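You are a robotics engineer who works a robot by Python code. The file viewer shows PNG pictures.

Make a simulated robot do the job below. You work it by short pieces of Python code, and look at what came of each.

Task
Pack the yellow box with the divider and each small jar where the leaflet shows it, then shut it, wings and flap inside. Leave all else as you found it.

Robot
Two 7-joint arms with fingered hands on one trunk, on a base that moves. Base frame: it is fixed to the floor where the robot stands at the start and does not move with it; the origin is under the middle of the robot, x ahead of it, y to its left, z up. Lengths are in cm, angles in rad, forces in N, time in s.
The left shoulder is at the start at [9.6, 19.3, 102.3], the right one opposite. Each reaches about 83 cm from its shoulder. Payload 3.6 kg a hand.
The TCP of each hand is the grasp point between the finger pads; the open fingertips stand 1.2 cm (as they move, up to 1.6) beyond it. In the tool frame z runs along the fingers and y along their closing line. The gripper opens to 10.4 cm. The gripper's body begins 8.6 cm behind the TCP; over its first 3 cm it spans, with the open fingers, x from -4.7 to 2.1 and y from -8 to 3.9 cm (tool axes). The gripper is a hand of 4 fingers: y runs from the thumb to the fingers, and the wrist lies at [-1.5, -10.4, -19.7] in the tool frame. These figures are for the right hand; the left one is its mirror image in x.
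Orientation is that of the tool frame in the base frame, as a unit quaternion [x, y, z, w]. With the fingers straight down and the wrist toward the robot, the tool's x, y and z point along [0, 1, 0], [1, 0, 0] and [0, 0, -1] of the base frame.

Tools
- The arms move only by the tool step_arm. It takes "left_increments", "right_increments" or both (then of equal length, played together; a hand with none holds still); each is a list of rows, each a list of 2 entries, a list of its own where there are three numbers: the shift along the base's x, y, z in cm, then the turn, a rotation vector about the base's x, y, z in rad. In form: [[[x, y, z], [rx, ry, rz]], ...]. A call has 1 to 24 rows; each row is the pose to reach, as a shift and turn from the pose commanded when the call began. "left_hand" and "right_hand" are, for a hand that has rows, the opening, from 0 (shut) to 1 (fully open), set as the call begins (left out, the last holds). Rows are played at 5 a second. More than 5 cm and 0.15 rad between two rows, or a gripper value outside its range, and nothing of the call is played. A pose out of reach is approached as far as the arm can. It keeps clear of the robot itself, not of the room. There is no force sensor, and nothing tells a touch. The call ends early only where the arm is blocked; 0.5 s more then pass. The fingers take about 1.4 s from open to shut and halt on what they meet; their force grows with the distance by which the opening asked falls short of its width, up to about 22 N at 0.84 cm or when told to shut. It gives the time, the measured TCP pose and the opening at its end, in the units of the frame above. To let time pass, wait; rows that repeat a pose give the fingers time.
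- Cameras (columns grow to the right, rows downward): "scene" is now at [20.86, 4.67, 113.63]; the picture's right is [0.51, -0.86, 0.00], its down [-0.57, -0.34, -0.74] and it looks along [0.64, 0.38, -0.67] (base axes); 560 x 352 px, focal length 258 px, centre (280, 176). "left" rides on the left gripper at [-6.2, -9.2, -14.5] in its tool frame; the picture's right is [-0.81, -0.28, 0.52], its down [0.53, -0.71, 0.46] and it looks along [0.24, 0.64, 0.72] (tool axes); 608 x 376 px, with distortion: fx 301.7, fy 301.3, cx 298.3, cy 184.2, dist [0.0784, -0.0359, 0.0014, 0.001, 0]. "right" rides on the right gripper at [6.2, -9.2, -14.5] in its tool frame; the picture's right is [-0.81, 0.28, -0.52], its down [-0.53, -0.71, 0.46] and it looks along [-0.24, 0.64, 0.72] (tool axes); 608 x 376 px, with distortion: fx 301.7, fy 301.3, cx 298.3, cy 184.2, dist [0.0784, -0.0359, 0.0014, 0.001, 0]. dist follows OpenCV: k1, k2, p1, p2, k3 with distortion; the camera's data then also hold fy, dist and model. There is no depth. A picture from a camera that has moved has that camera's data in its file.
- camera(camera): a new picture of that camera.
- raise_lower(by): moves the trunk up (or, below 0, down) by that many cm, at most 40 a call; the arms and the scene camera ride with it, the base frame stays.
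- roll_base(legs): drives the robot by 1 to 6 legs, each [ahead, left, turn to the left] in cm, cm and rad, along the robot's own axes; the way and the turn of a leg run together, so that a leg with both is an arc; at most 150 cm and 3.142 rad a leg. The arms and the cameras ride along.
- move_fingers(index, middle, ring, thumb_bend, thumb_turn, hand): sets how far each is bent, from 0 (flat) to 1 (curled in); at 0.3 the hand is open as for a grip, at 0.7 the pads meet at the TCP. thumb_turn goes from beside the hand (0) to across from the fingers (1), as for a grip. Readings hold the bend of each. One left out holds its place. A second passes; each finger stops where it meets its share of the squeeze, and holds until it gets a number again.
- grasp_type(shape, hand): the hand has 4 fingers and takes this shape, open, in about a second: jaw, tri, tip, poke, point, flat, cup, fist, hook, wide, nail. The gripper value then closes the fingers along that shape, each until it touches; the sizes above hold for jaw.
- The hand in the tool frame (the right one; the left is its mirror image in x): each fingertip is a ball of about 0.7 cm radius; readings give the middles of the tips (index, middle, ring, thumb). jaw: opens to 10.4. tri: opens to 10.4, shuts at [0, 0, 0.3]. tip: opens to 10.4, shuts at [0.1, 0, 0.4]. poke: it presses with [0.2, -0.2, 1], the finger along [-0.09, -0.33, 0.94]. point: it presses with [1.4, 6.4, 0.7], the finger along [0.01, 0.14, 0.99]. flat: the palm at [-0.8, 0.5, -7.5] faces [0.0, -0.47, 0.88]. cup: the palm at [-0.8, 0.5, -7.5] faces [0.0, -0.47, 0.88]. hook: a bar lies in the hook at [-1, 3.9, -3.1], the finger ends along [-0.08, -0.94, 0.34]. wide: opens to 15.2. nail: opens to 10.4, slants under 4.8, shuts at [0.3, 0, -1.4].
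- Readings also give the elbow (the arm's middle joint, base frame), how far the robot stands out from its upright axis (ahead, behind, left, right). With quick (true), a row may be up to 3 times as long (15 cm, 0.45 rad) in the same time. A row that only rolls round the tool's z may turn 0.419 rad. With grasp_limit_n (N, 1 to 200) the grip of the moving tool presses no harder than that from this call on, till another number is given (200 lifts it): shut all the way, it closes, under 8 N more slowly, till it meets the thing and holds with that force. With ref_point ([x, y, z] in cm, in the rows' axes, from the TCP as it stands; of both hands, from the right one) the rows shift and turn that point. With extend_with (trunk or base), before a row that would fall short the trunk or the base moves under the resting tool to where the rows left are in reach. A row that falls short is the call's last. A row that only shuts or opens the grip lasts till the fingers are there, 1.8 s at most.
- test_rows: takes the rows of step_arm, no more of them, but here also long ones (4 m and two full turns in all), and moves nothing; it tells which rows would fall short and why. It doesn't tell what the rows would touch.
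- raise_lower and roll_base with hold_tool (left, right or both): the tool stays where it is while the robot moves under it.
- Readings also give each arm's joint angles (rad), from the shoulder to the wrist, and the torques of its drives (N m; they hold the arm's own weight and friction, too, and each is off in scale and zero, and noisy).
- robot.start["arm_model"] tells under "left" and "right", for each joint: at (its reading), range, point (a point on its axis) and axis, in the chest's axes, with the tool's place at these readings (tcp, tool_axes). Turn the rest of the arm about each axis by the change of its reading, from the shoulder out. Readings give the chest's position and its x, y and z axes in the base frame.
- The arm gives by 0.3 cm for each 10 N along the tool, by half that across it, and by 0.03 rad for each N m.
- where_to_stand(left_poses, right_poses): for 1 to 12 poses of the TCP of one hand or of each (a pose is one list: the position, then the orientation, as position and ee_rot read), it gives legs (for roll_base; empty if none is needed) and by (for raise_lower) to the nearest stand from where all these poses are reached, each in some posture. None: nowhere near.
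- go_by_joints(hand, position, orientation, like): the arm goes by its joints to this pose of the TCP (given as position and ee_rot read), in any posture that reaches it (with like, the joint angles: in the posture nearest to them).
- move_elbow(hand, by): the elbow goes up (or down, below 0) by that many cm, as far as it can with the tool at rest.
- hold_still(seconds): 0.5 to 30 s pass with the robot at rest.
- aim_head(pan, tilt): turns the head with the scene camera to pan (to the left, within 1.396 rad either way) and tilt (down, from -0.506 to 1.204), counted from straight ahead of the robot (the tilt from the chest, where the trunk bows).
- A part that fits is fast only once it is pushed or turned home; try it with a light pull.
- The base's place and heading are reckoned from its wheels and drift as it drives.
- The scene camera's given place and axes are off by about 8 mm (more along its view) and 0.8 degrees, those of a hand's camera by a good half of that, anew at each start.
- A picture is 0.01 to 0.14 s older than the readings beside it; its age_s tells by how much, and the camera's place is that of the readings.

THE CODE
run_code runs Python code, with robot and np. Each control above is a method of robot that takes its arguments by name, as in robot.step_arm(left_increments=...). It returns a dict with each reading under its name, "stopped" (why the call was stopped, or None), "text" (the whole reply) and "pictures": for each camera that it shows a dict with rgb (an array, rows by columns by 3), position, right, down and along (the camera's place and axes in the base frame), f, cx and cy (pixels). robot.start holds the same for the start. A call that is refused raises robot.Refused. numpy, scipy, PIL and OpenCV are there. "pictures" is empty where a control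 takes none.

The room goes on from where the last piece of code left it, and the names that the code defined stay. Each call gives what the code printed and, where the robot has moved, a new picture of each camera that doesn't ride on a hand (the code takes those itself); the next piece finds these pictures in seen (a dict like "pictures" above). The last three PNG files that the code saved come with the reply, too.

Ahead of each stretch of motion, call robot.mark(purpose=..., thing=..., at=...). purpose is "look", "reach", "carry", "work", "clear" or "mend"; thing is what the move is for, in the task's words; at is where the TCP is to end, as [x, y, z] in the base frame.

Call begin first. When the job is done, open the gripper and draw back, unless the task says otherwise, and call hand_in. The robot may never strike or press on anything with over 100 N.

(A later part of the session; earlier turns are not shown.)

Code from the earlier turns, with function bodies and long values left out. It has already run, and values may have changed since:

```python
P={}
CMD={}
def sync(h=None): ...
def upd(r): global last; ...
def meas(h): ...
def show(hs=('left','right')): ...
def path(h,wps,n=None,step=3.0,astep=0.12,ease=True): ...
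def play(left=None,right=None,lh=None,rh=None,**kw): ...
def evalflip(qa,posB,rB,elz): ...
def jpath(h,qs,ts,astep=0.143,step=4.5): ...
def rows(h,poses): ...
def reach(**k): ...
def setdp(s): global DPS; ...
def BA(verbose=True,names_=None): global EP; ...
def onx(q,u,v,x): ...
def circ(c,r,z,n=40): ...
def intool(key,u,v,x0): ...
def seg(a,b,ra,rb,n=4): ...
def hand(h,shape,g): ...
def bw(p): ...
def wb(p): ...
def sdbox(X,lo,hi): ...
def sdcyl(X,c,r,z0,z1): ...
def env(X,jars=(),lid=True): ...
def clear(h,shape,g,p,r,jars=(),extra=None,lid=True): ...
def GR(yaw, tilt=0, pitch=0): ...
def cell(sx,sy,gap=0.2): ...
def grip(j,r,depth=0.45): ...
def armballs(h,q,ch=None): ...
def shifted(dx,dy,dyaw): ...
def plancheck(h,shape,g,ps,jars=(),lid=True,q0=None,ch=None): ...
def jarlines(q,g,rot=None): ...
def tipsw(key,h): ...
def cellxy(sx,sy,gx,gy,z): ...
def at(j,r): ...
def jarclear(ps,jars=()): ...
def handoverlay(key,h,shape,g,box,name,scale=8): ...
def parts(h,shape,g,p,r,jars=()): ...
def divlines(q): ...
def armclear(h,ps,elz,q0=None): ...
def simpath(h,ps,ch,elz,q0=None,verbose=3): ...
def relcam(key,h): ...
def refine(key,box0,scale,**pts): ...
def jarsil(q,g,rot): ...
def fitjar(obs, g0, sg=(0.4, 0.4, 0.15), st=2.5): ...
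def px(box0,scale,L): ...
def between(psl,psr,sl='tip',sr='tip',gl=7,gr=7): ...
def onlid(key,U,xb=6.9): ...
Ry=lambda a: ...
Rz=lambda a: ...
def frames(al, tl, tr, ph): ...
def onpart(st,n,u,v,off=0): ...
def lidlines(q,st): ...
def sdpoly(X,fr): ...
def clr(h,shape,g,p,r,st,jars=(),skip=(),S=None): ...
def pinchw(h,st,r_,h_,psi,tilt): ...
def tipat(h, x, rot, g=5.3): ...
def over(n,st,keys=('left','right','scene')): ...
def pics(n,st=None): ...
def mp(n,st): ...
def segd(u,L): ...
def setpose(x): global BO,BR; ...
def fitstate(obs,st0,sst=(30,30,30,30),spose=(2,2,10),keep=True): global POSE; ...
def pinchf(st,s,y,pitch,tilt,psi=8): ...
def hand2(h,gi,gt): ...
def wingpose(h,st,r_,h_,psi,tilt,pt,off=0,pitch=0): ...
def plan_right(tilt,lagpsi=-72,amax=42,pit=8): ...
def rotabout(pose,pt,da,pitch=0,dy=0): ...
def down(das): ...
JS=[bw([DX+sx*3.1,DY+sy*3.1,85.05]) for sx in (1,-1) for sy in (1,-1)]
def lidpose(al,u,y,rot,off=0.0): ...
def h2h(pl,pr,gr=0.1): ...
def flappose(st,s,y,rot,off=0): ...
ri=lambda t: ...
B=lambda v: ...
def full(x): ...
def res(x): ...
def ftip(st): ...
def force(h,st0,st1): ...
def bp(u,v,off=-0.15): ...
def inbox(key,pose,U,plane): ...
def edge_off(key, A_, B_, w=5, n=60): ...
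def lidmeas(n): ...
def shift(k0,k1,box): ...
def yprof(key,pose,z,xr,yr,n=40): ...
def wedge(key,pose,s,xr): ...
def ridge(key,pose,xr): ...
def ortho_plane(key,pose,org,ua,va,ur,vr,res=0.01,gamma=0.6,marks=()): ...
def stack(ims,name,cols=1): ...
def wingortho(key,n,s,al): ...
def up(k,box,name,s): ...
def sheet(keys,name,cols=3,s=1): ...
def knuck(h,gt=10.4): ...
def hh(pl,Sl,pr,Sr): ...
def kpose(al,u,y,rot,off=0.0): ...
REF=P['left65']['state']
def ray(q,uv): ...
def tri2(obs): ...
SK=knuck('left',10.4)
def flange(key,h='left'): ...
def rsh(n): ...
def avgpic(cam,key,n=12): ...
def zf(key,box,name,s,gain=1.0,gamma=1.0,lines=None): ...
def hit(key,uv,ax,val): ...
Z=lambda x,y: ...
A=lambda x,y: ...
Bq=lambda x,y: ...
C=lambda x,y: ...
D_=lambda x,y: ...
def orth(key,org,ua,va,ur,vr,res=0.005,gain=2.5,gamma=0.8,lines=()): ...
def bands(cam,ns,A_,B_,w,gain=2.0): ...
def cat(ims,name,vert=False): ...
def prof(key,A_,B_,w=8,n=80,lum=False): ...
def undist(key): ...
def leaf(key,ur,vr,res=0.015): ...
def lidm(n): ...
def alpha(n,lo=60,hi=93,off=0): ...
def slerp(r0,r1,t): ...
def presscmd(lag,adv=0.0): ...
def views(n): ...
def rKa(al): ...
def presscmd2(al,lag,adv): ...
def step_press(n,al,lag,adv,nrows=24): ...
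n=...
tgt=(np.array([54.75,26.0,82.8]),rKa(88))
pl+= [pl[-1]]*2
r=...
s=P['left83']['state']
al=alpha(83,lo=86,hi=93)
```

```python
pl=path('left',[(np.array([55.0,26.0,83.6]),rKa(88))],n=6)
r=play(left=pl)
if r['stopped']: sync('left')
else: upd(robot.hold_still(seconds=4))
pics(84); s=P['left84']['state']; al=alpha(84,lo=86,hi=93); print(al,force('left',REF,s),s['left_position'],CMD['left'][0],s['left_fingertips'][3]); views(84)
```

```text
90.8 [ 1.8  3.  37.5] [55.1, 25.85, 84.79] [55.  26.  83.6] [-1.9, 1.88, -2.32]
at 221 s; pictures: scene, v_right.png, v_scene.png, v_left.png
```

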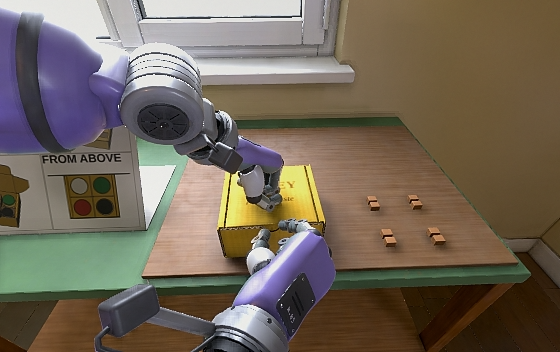

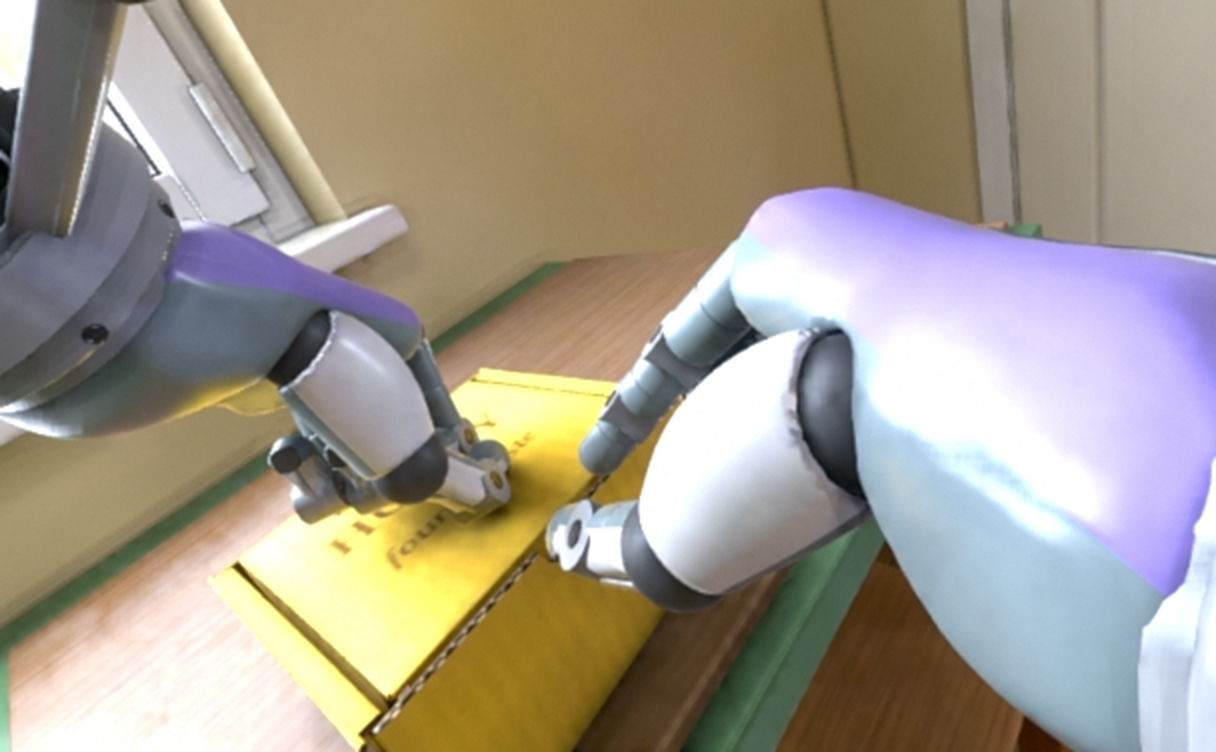

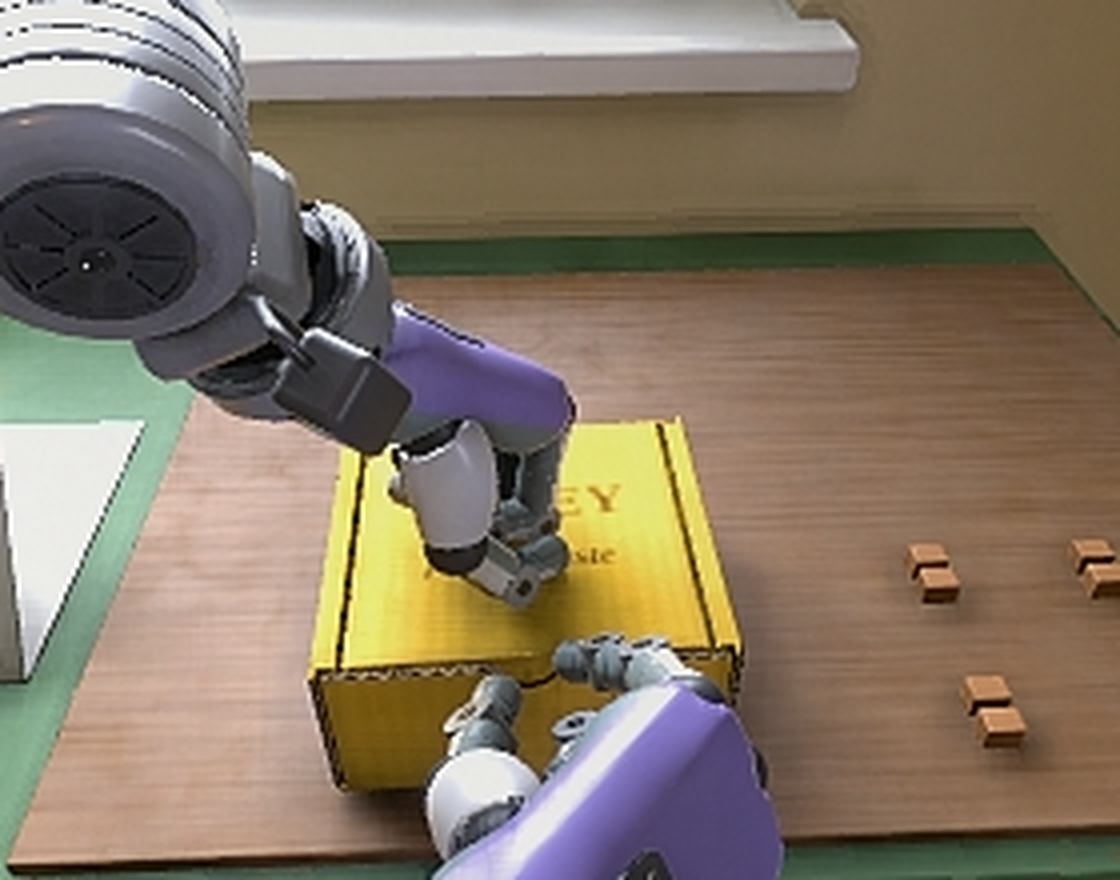

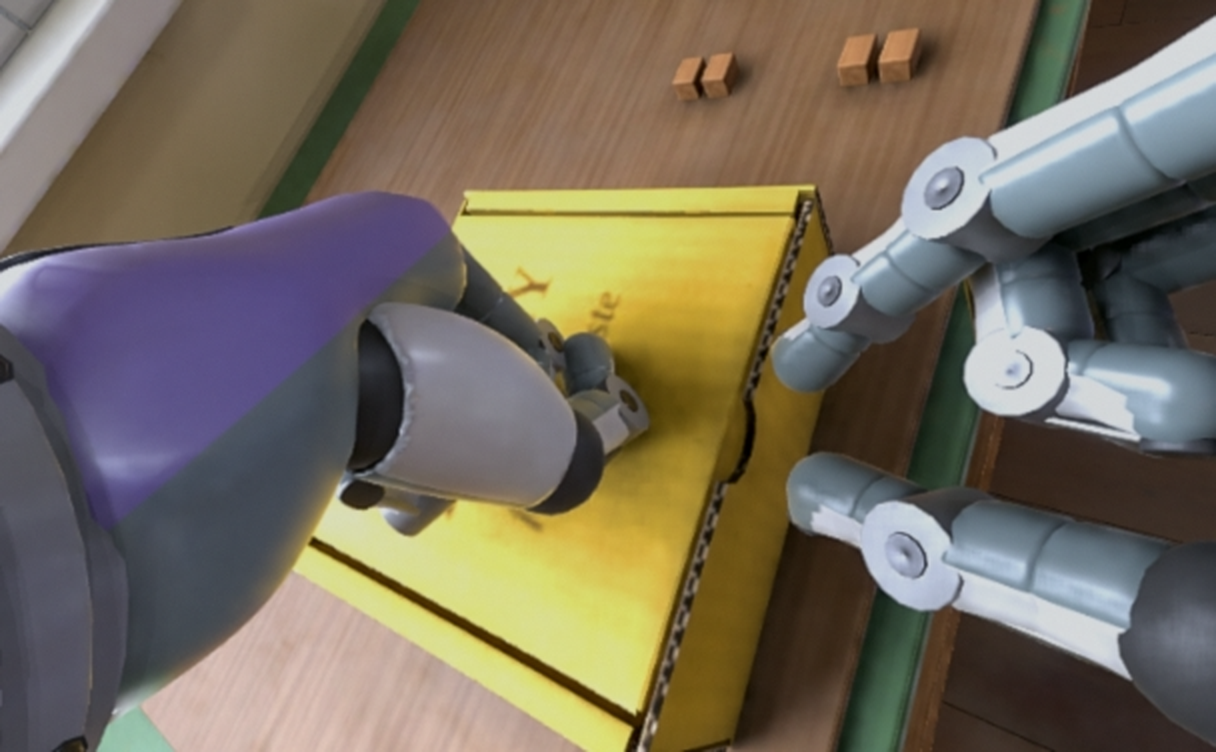

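```python
pl=path('left',[(np.array([55.0,26.2,87.5]),None),(np.array([54.0,29.0,93.0]),GR(-35,12,7))],step=2.5)
pr=[CMD['right']]*len(pl)
SRo=hand('right','tip',10.4)
print(len(pl),[hh(p,SK,meas('right'),SRo)[0] for p in pl],clr('right','tip',10,*meas('right'),(90,88,88,90),JS,S=SRo))
ok=reach(left=pl); print(ok)
if ok:
    robot.mark(purpose='clear',thing='yellow box',at=[54,29,93])
    play(left=pl); show(['left','right']); pics(85); print(alpha(85,lo=84,hi=93)); views(85)
```

```text
5 [5.4, 5.3, 6.2, 7.9, 9.3] [(2.48, 'flap', 0), (2.48, 'lid', 0), (2.53, 'front', 0)]
every row is in reach
left fingertips at the last pose, as now bent (base frame): [[54.6, 29.3, 98.1], [55.2, 30.6, 97.7], [55.9, 32.2, 98.0], [55.0, 26.6, 94.6]]
True
t 222.9 stopped None
left [53.94 29.18 92.36] rpy [-11.41   8.51 -35.24] cmd [54. 29. 93.] gap 9.58 fist elbow [35.93, 62.8, 113.92] 
   q [-0.401, 2.353, 1.258, 1.979, 1.822, -0.979, 0.623] tips [[-0.66, -0.42, -5.78], [0.94, -0.73, -5.77], [2.44, -0.95, -6.32], [-2.01, 1.72, -1.95]]
right [48.54 23.41 88.18] rpy [ 59.13 -11.98 -68.35] cmd [48.45 23.1  88.1 ] gap 1.23 tip elbow [25.64, 8.47, 73.27] 
   q [0.97, -0.056, -1.18, 2.36, -1.222, -2.019, 1.744] tips [[0.18, 1.37, 0.4], [-0.86, -0.43, -4.76], [-2.48, -0.68, -5.45], [-0.02, -1.41, 0.29]]
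90.65
at 223 s; pictures: scene, v_right.png, v_scene.png, v_left.png
```

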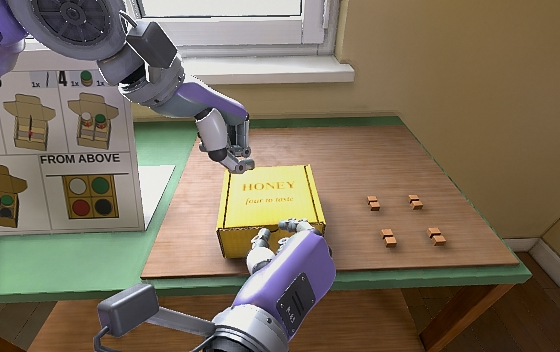

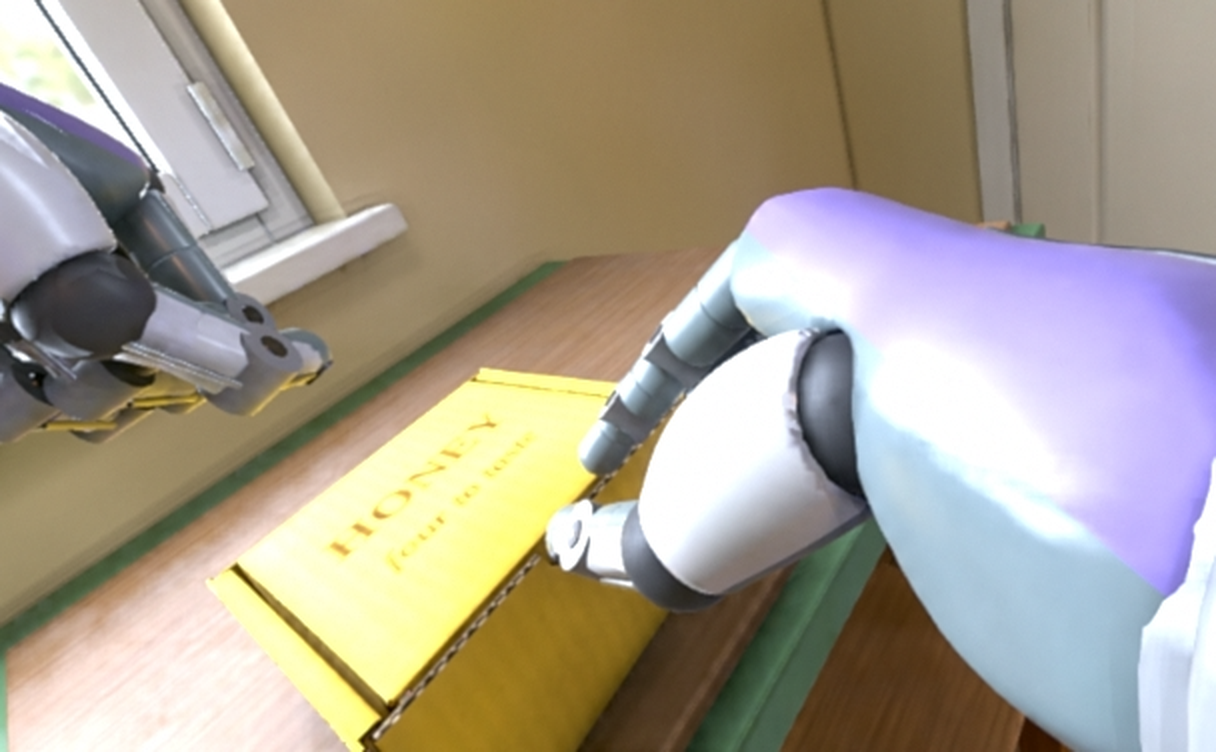

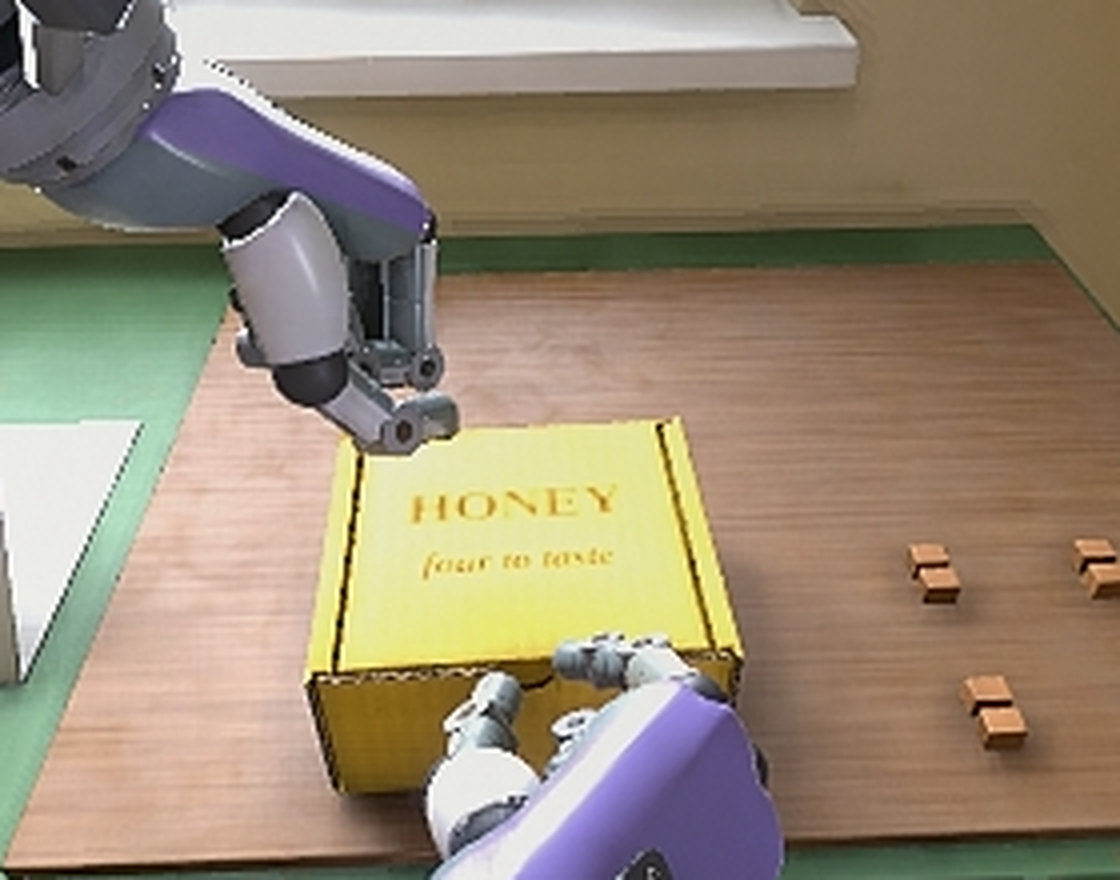

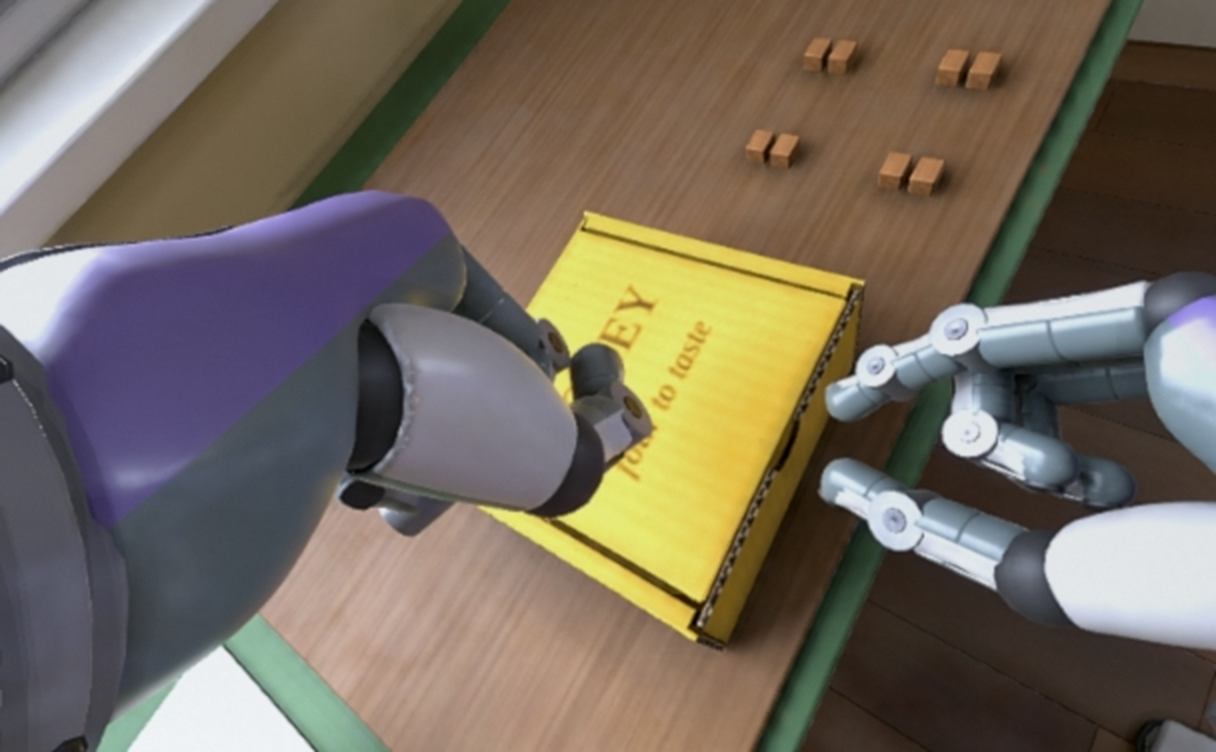

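```python
print(hh(meas('left'),hand('left','jaw',10.4),meas('right'),hand('right','jaw',10.4)))
robot.mark(purpose='clear',thing='yellow box',at=[48.5,23.4,99])
r=upd(robot.raise_lower(by=11)); print(r['stopped']); sync('left'); sync('right'); show(['left','right'])
d=hh(meas('left'),hand('left','jaw',10.4),meas('right'),hand('right','jaw',10.4)); print(d)
if d[0]>2 and meas('right')[0][2]>93:
    upd(robot.grasp_type(shape='jaw',hand='left')); upd(robot.grasp_type(shape='jaw',hand='right')); show(['left','right'])
pics(86); print(alpha(86,lo=84,hi=93))
for c in ('left','right','scene'): up(c+'86',(0,0,P[c+'86']['rgb'].shape[1],P[c+'86']['rgb'].shape[0]),f'v_{c}.png',2)
```

```text
(6.0, 36, 37)
None
t 224.8 stopped None
left [ 53.89  29.1  103.11] rpy [-11.52   8.58 -35.2 ] cmd [ 53.89  29.1  103.11] gap 9.58 fist elbow [33.06, 59.93, 128.94] 
   q [-0.281, 2.468, 0.969, 1.897, 2.053, -0.808, 0.471] tips [[-0.66, -0.42, -5.78], [0.94, -0.73, -5.77], [2.44, -0.95, -6.32], [-2.01, 1.72, -1.95]]
right [48.51 23.29 99.09] rpy [ 59.25 -11.94 -68.48] cmd [48.51 23.29 99.09] gap 1.23 tip elbow [25.51, 8.65, 84.04] 
   q [0.92, -0.063, -1.127, 2.334, -1.157, -2.012, 1.744] tips [[0.18, 1.37, 0.4], [-0.86, -0.43, -4.76], [-2.48, -0.68, -5.45], [-0.02, -1.41, 0.29]]
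(5.9, 36, 37)
t 226.8 stopped None
left [ 53.91  29.1  103.16] rpy [-11.41   8.51 -35.24] cmd [ 53.89  29.1  103.11] gap 10.39 jaw elbow [33.06, 59.93, 128.94] 
   q [-0.281, 2.468, 0.97, 1.897, 2.053, -0.808, 0.471] tips [[-0.61, 5.84, 0.25], [1.09, 5.85, 0.35], [2.86, 5.84, -0.08], [-0.07, -5.87, 0.26]]
right [48.46 23.36 99.21] rpy [ 59.25 -11.94 -68.48] cmd [48.51 23.29 99.09] gap 9.74 jaw elbow [25.51, 8.65, 84.04] 
   q [0.922, -0.063, -1.127, 2.334, -1.157, -2.012, 1.744] tips [[0.52, 5.68, 0.3], [-1.21, 5.59, 0.37], [-2.8, 5.12, 0.21], [-0.06, -5.92, 0.15]]
90.8
at 229 s; pictures: scene, v_left.png, v_right.png, v_scene.png
```

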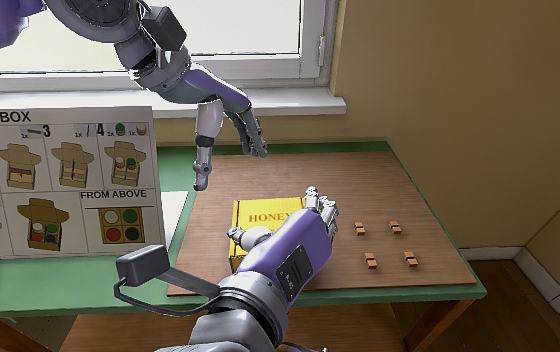

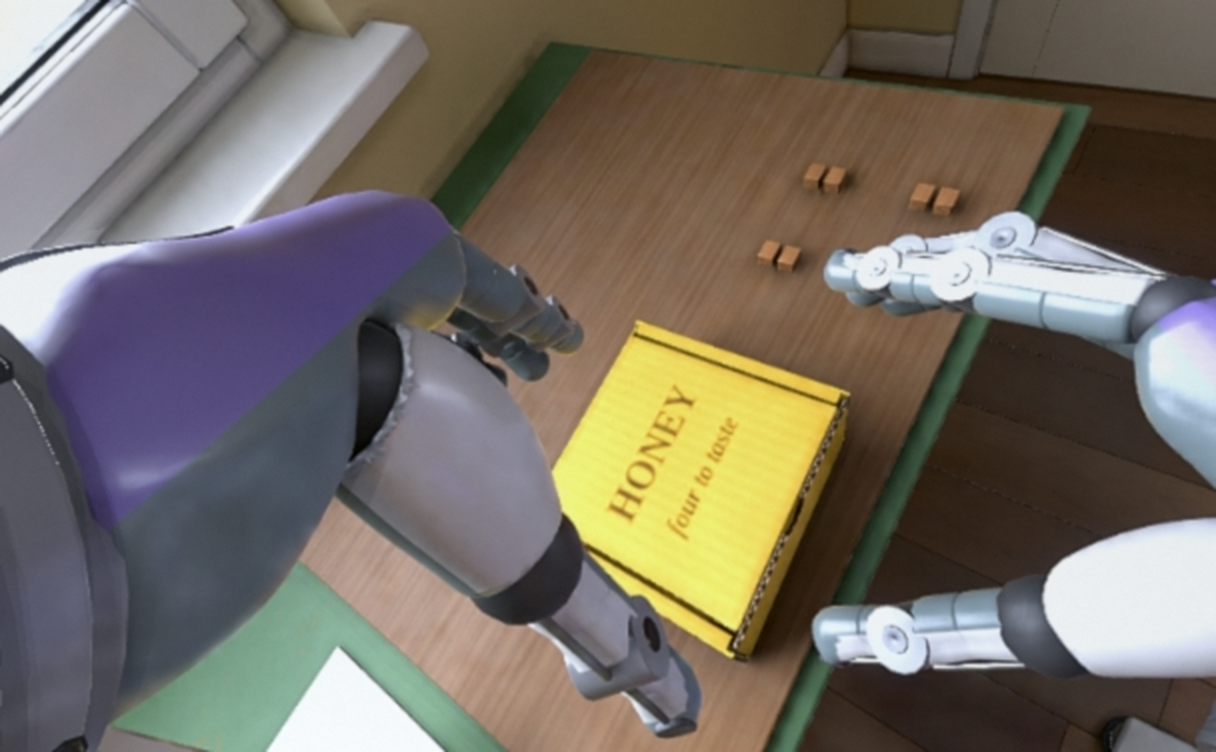

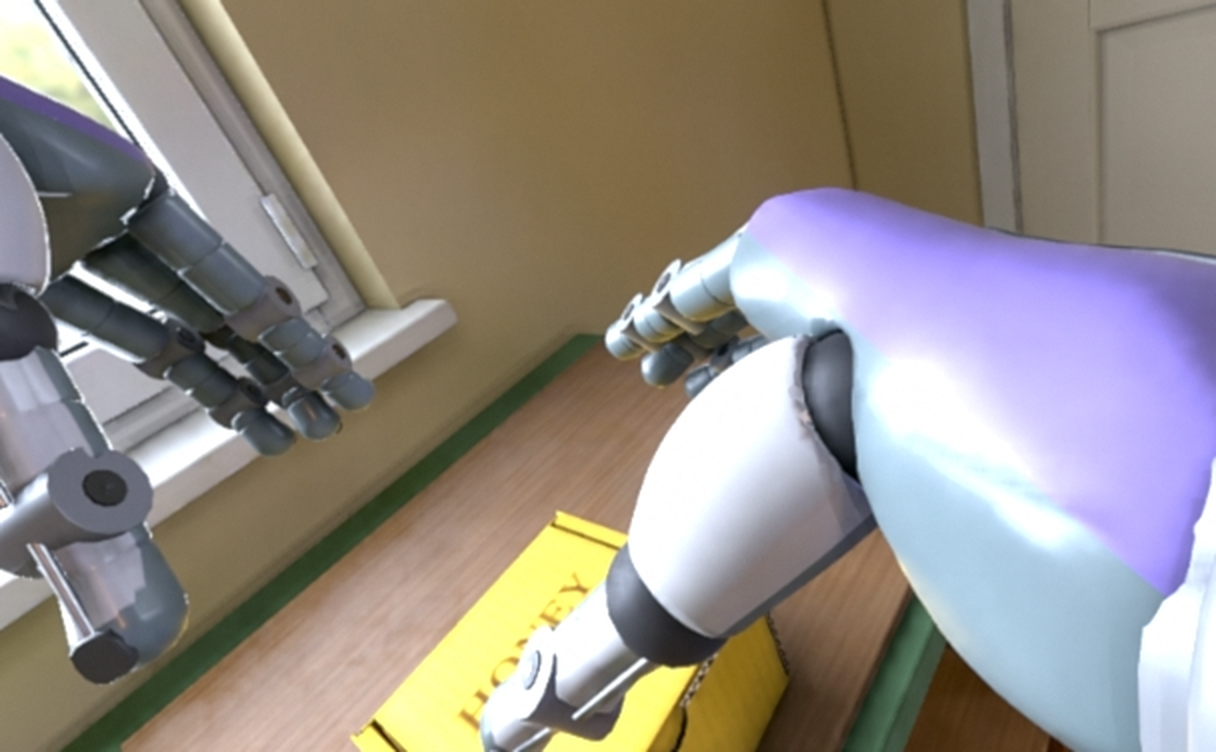

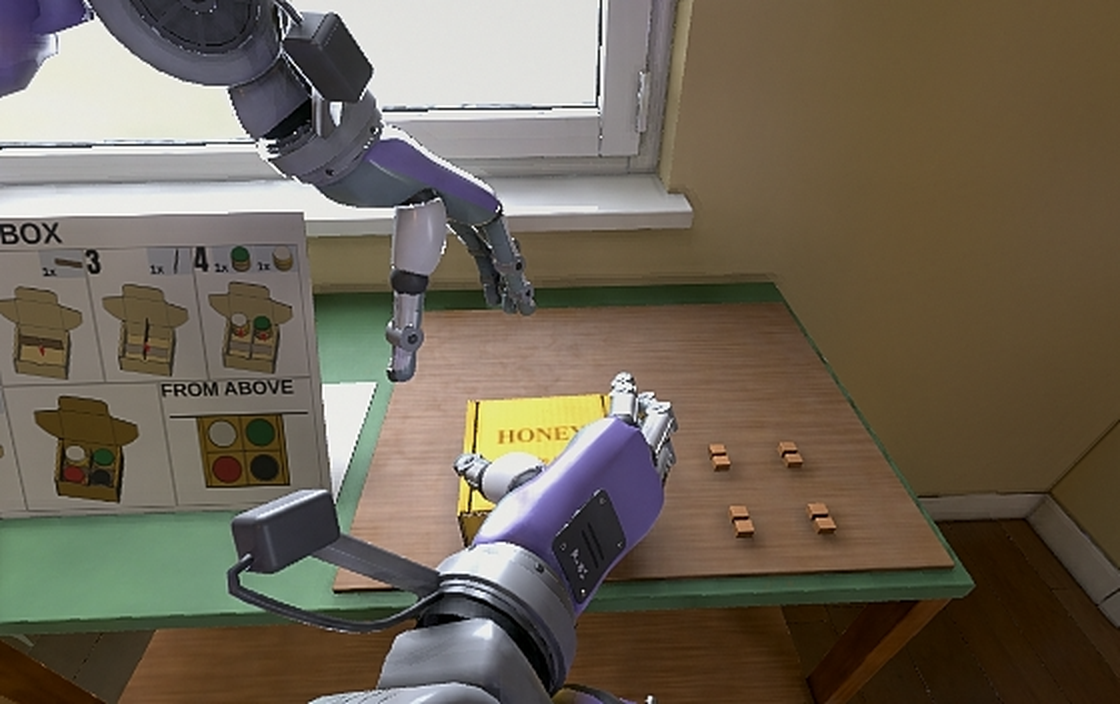

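```python
avgpic('left','left87',6)
upd(robot.hold_still(seconds=5)); avgpic('left','left88',6)
print('lid print',shift('left87','left88',(330,205,372,272)),'front wall',shift('left87','left88',(392,195,428,265)),'blocks',shift('left87','left88',(370,75,430,140)))
cat([zf('left87',(270,150,440,340),'a.png',5),zf('left88',(270,150,440,340),'a.png',5)],'a.png')
```

```text
left87 std 3.54
left88 std 6.67
lid print [0.   0.02] front wall [-0.02  0.09] blocks [-0.01 -0.01]
at 246 s; pictures: scene, left87.png, left88.png, a.png
```

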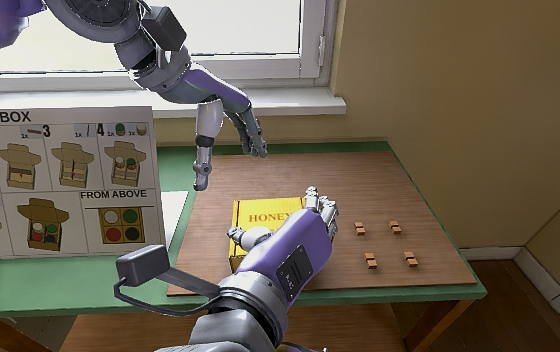

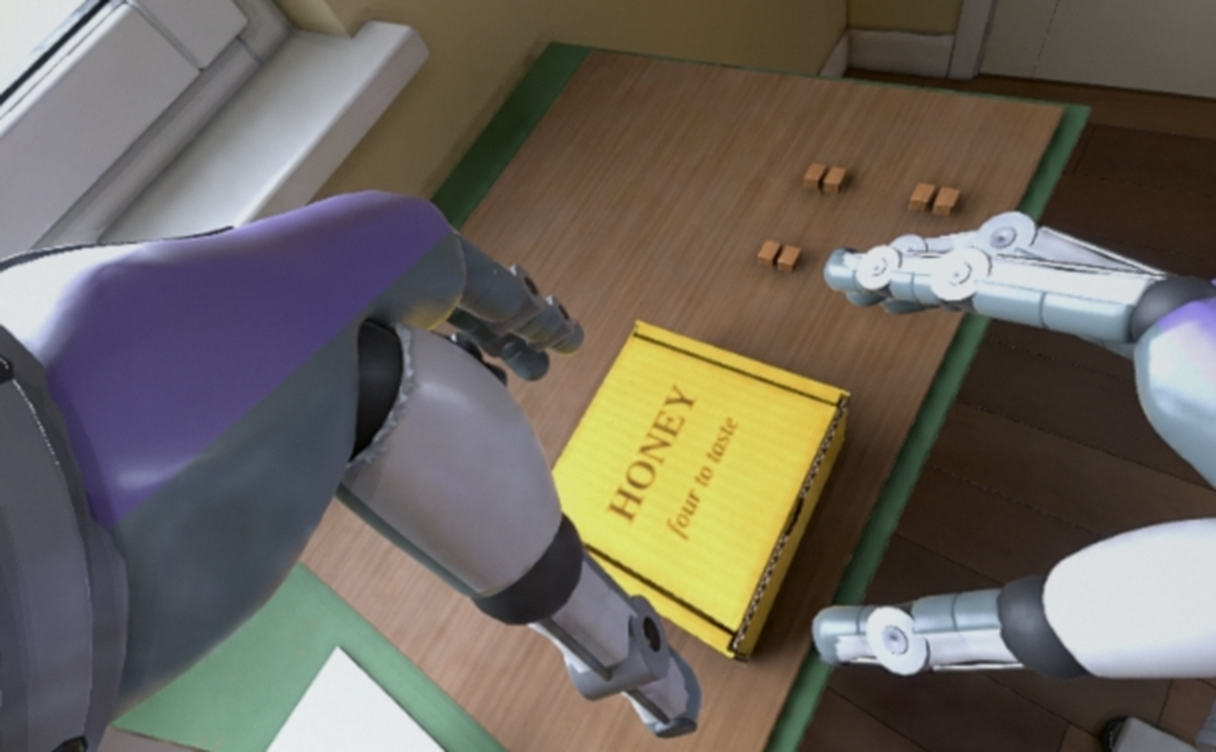

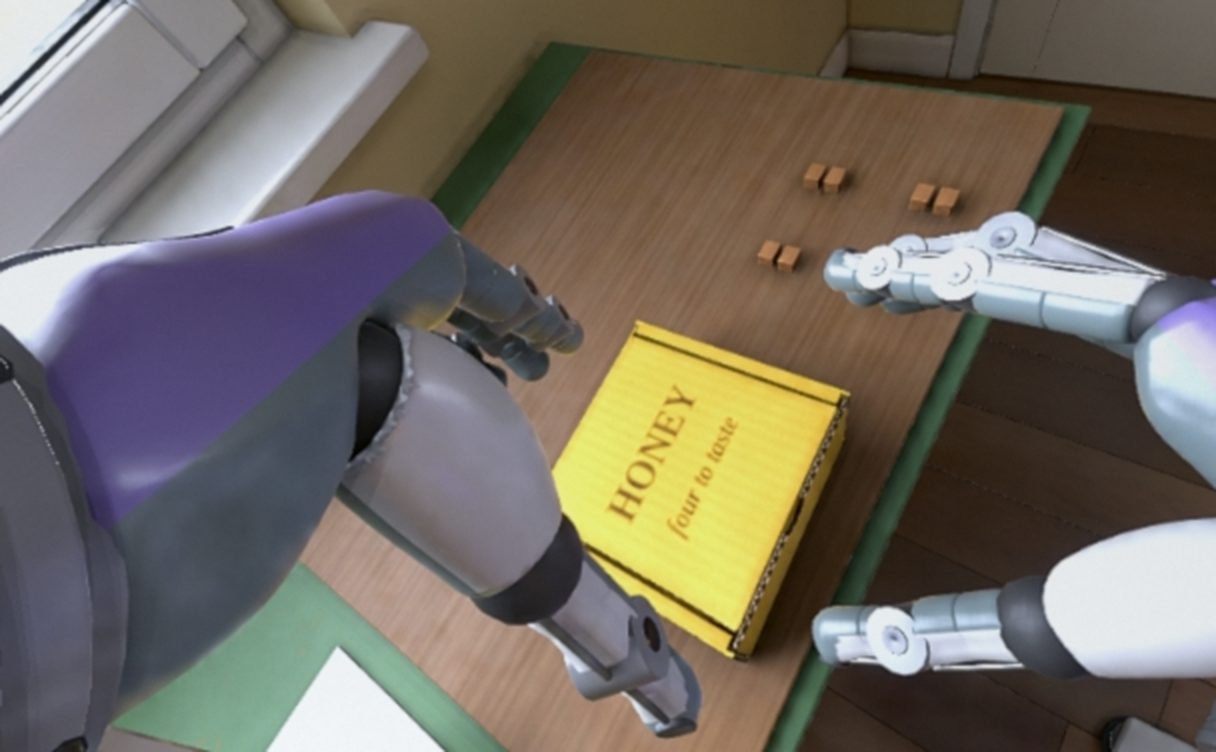

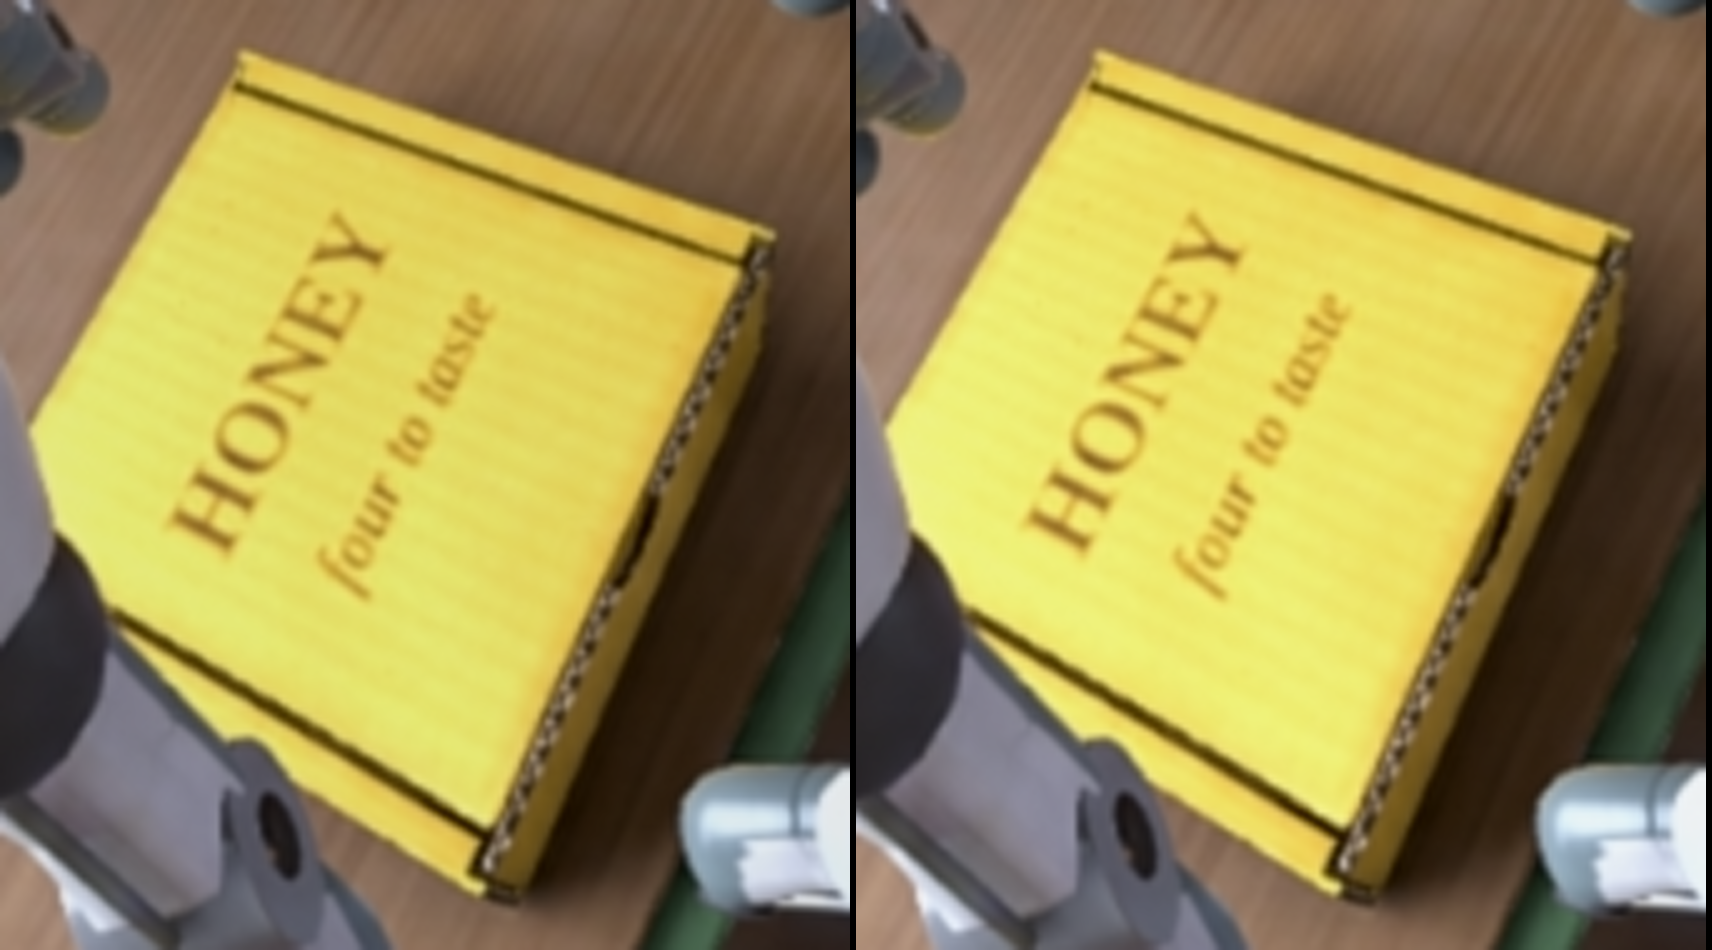

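Request:
hand_in()

```text
Handed in.
```

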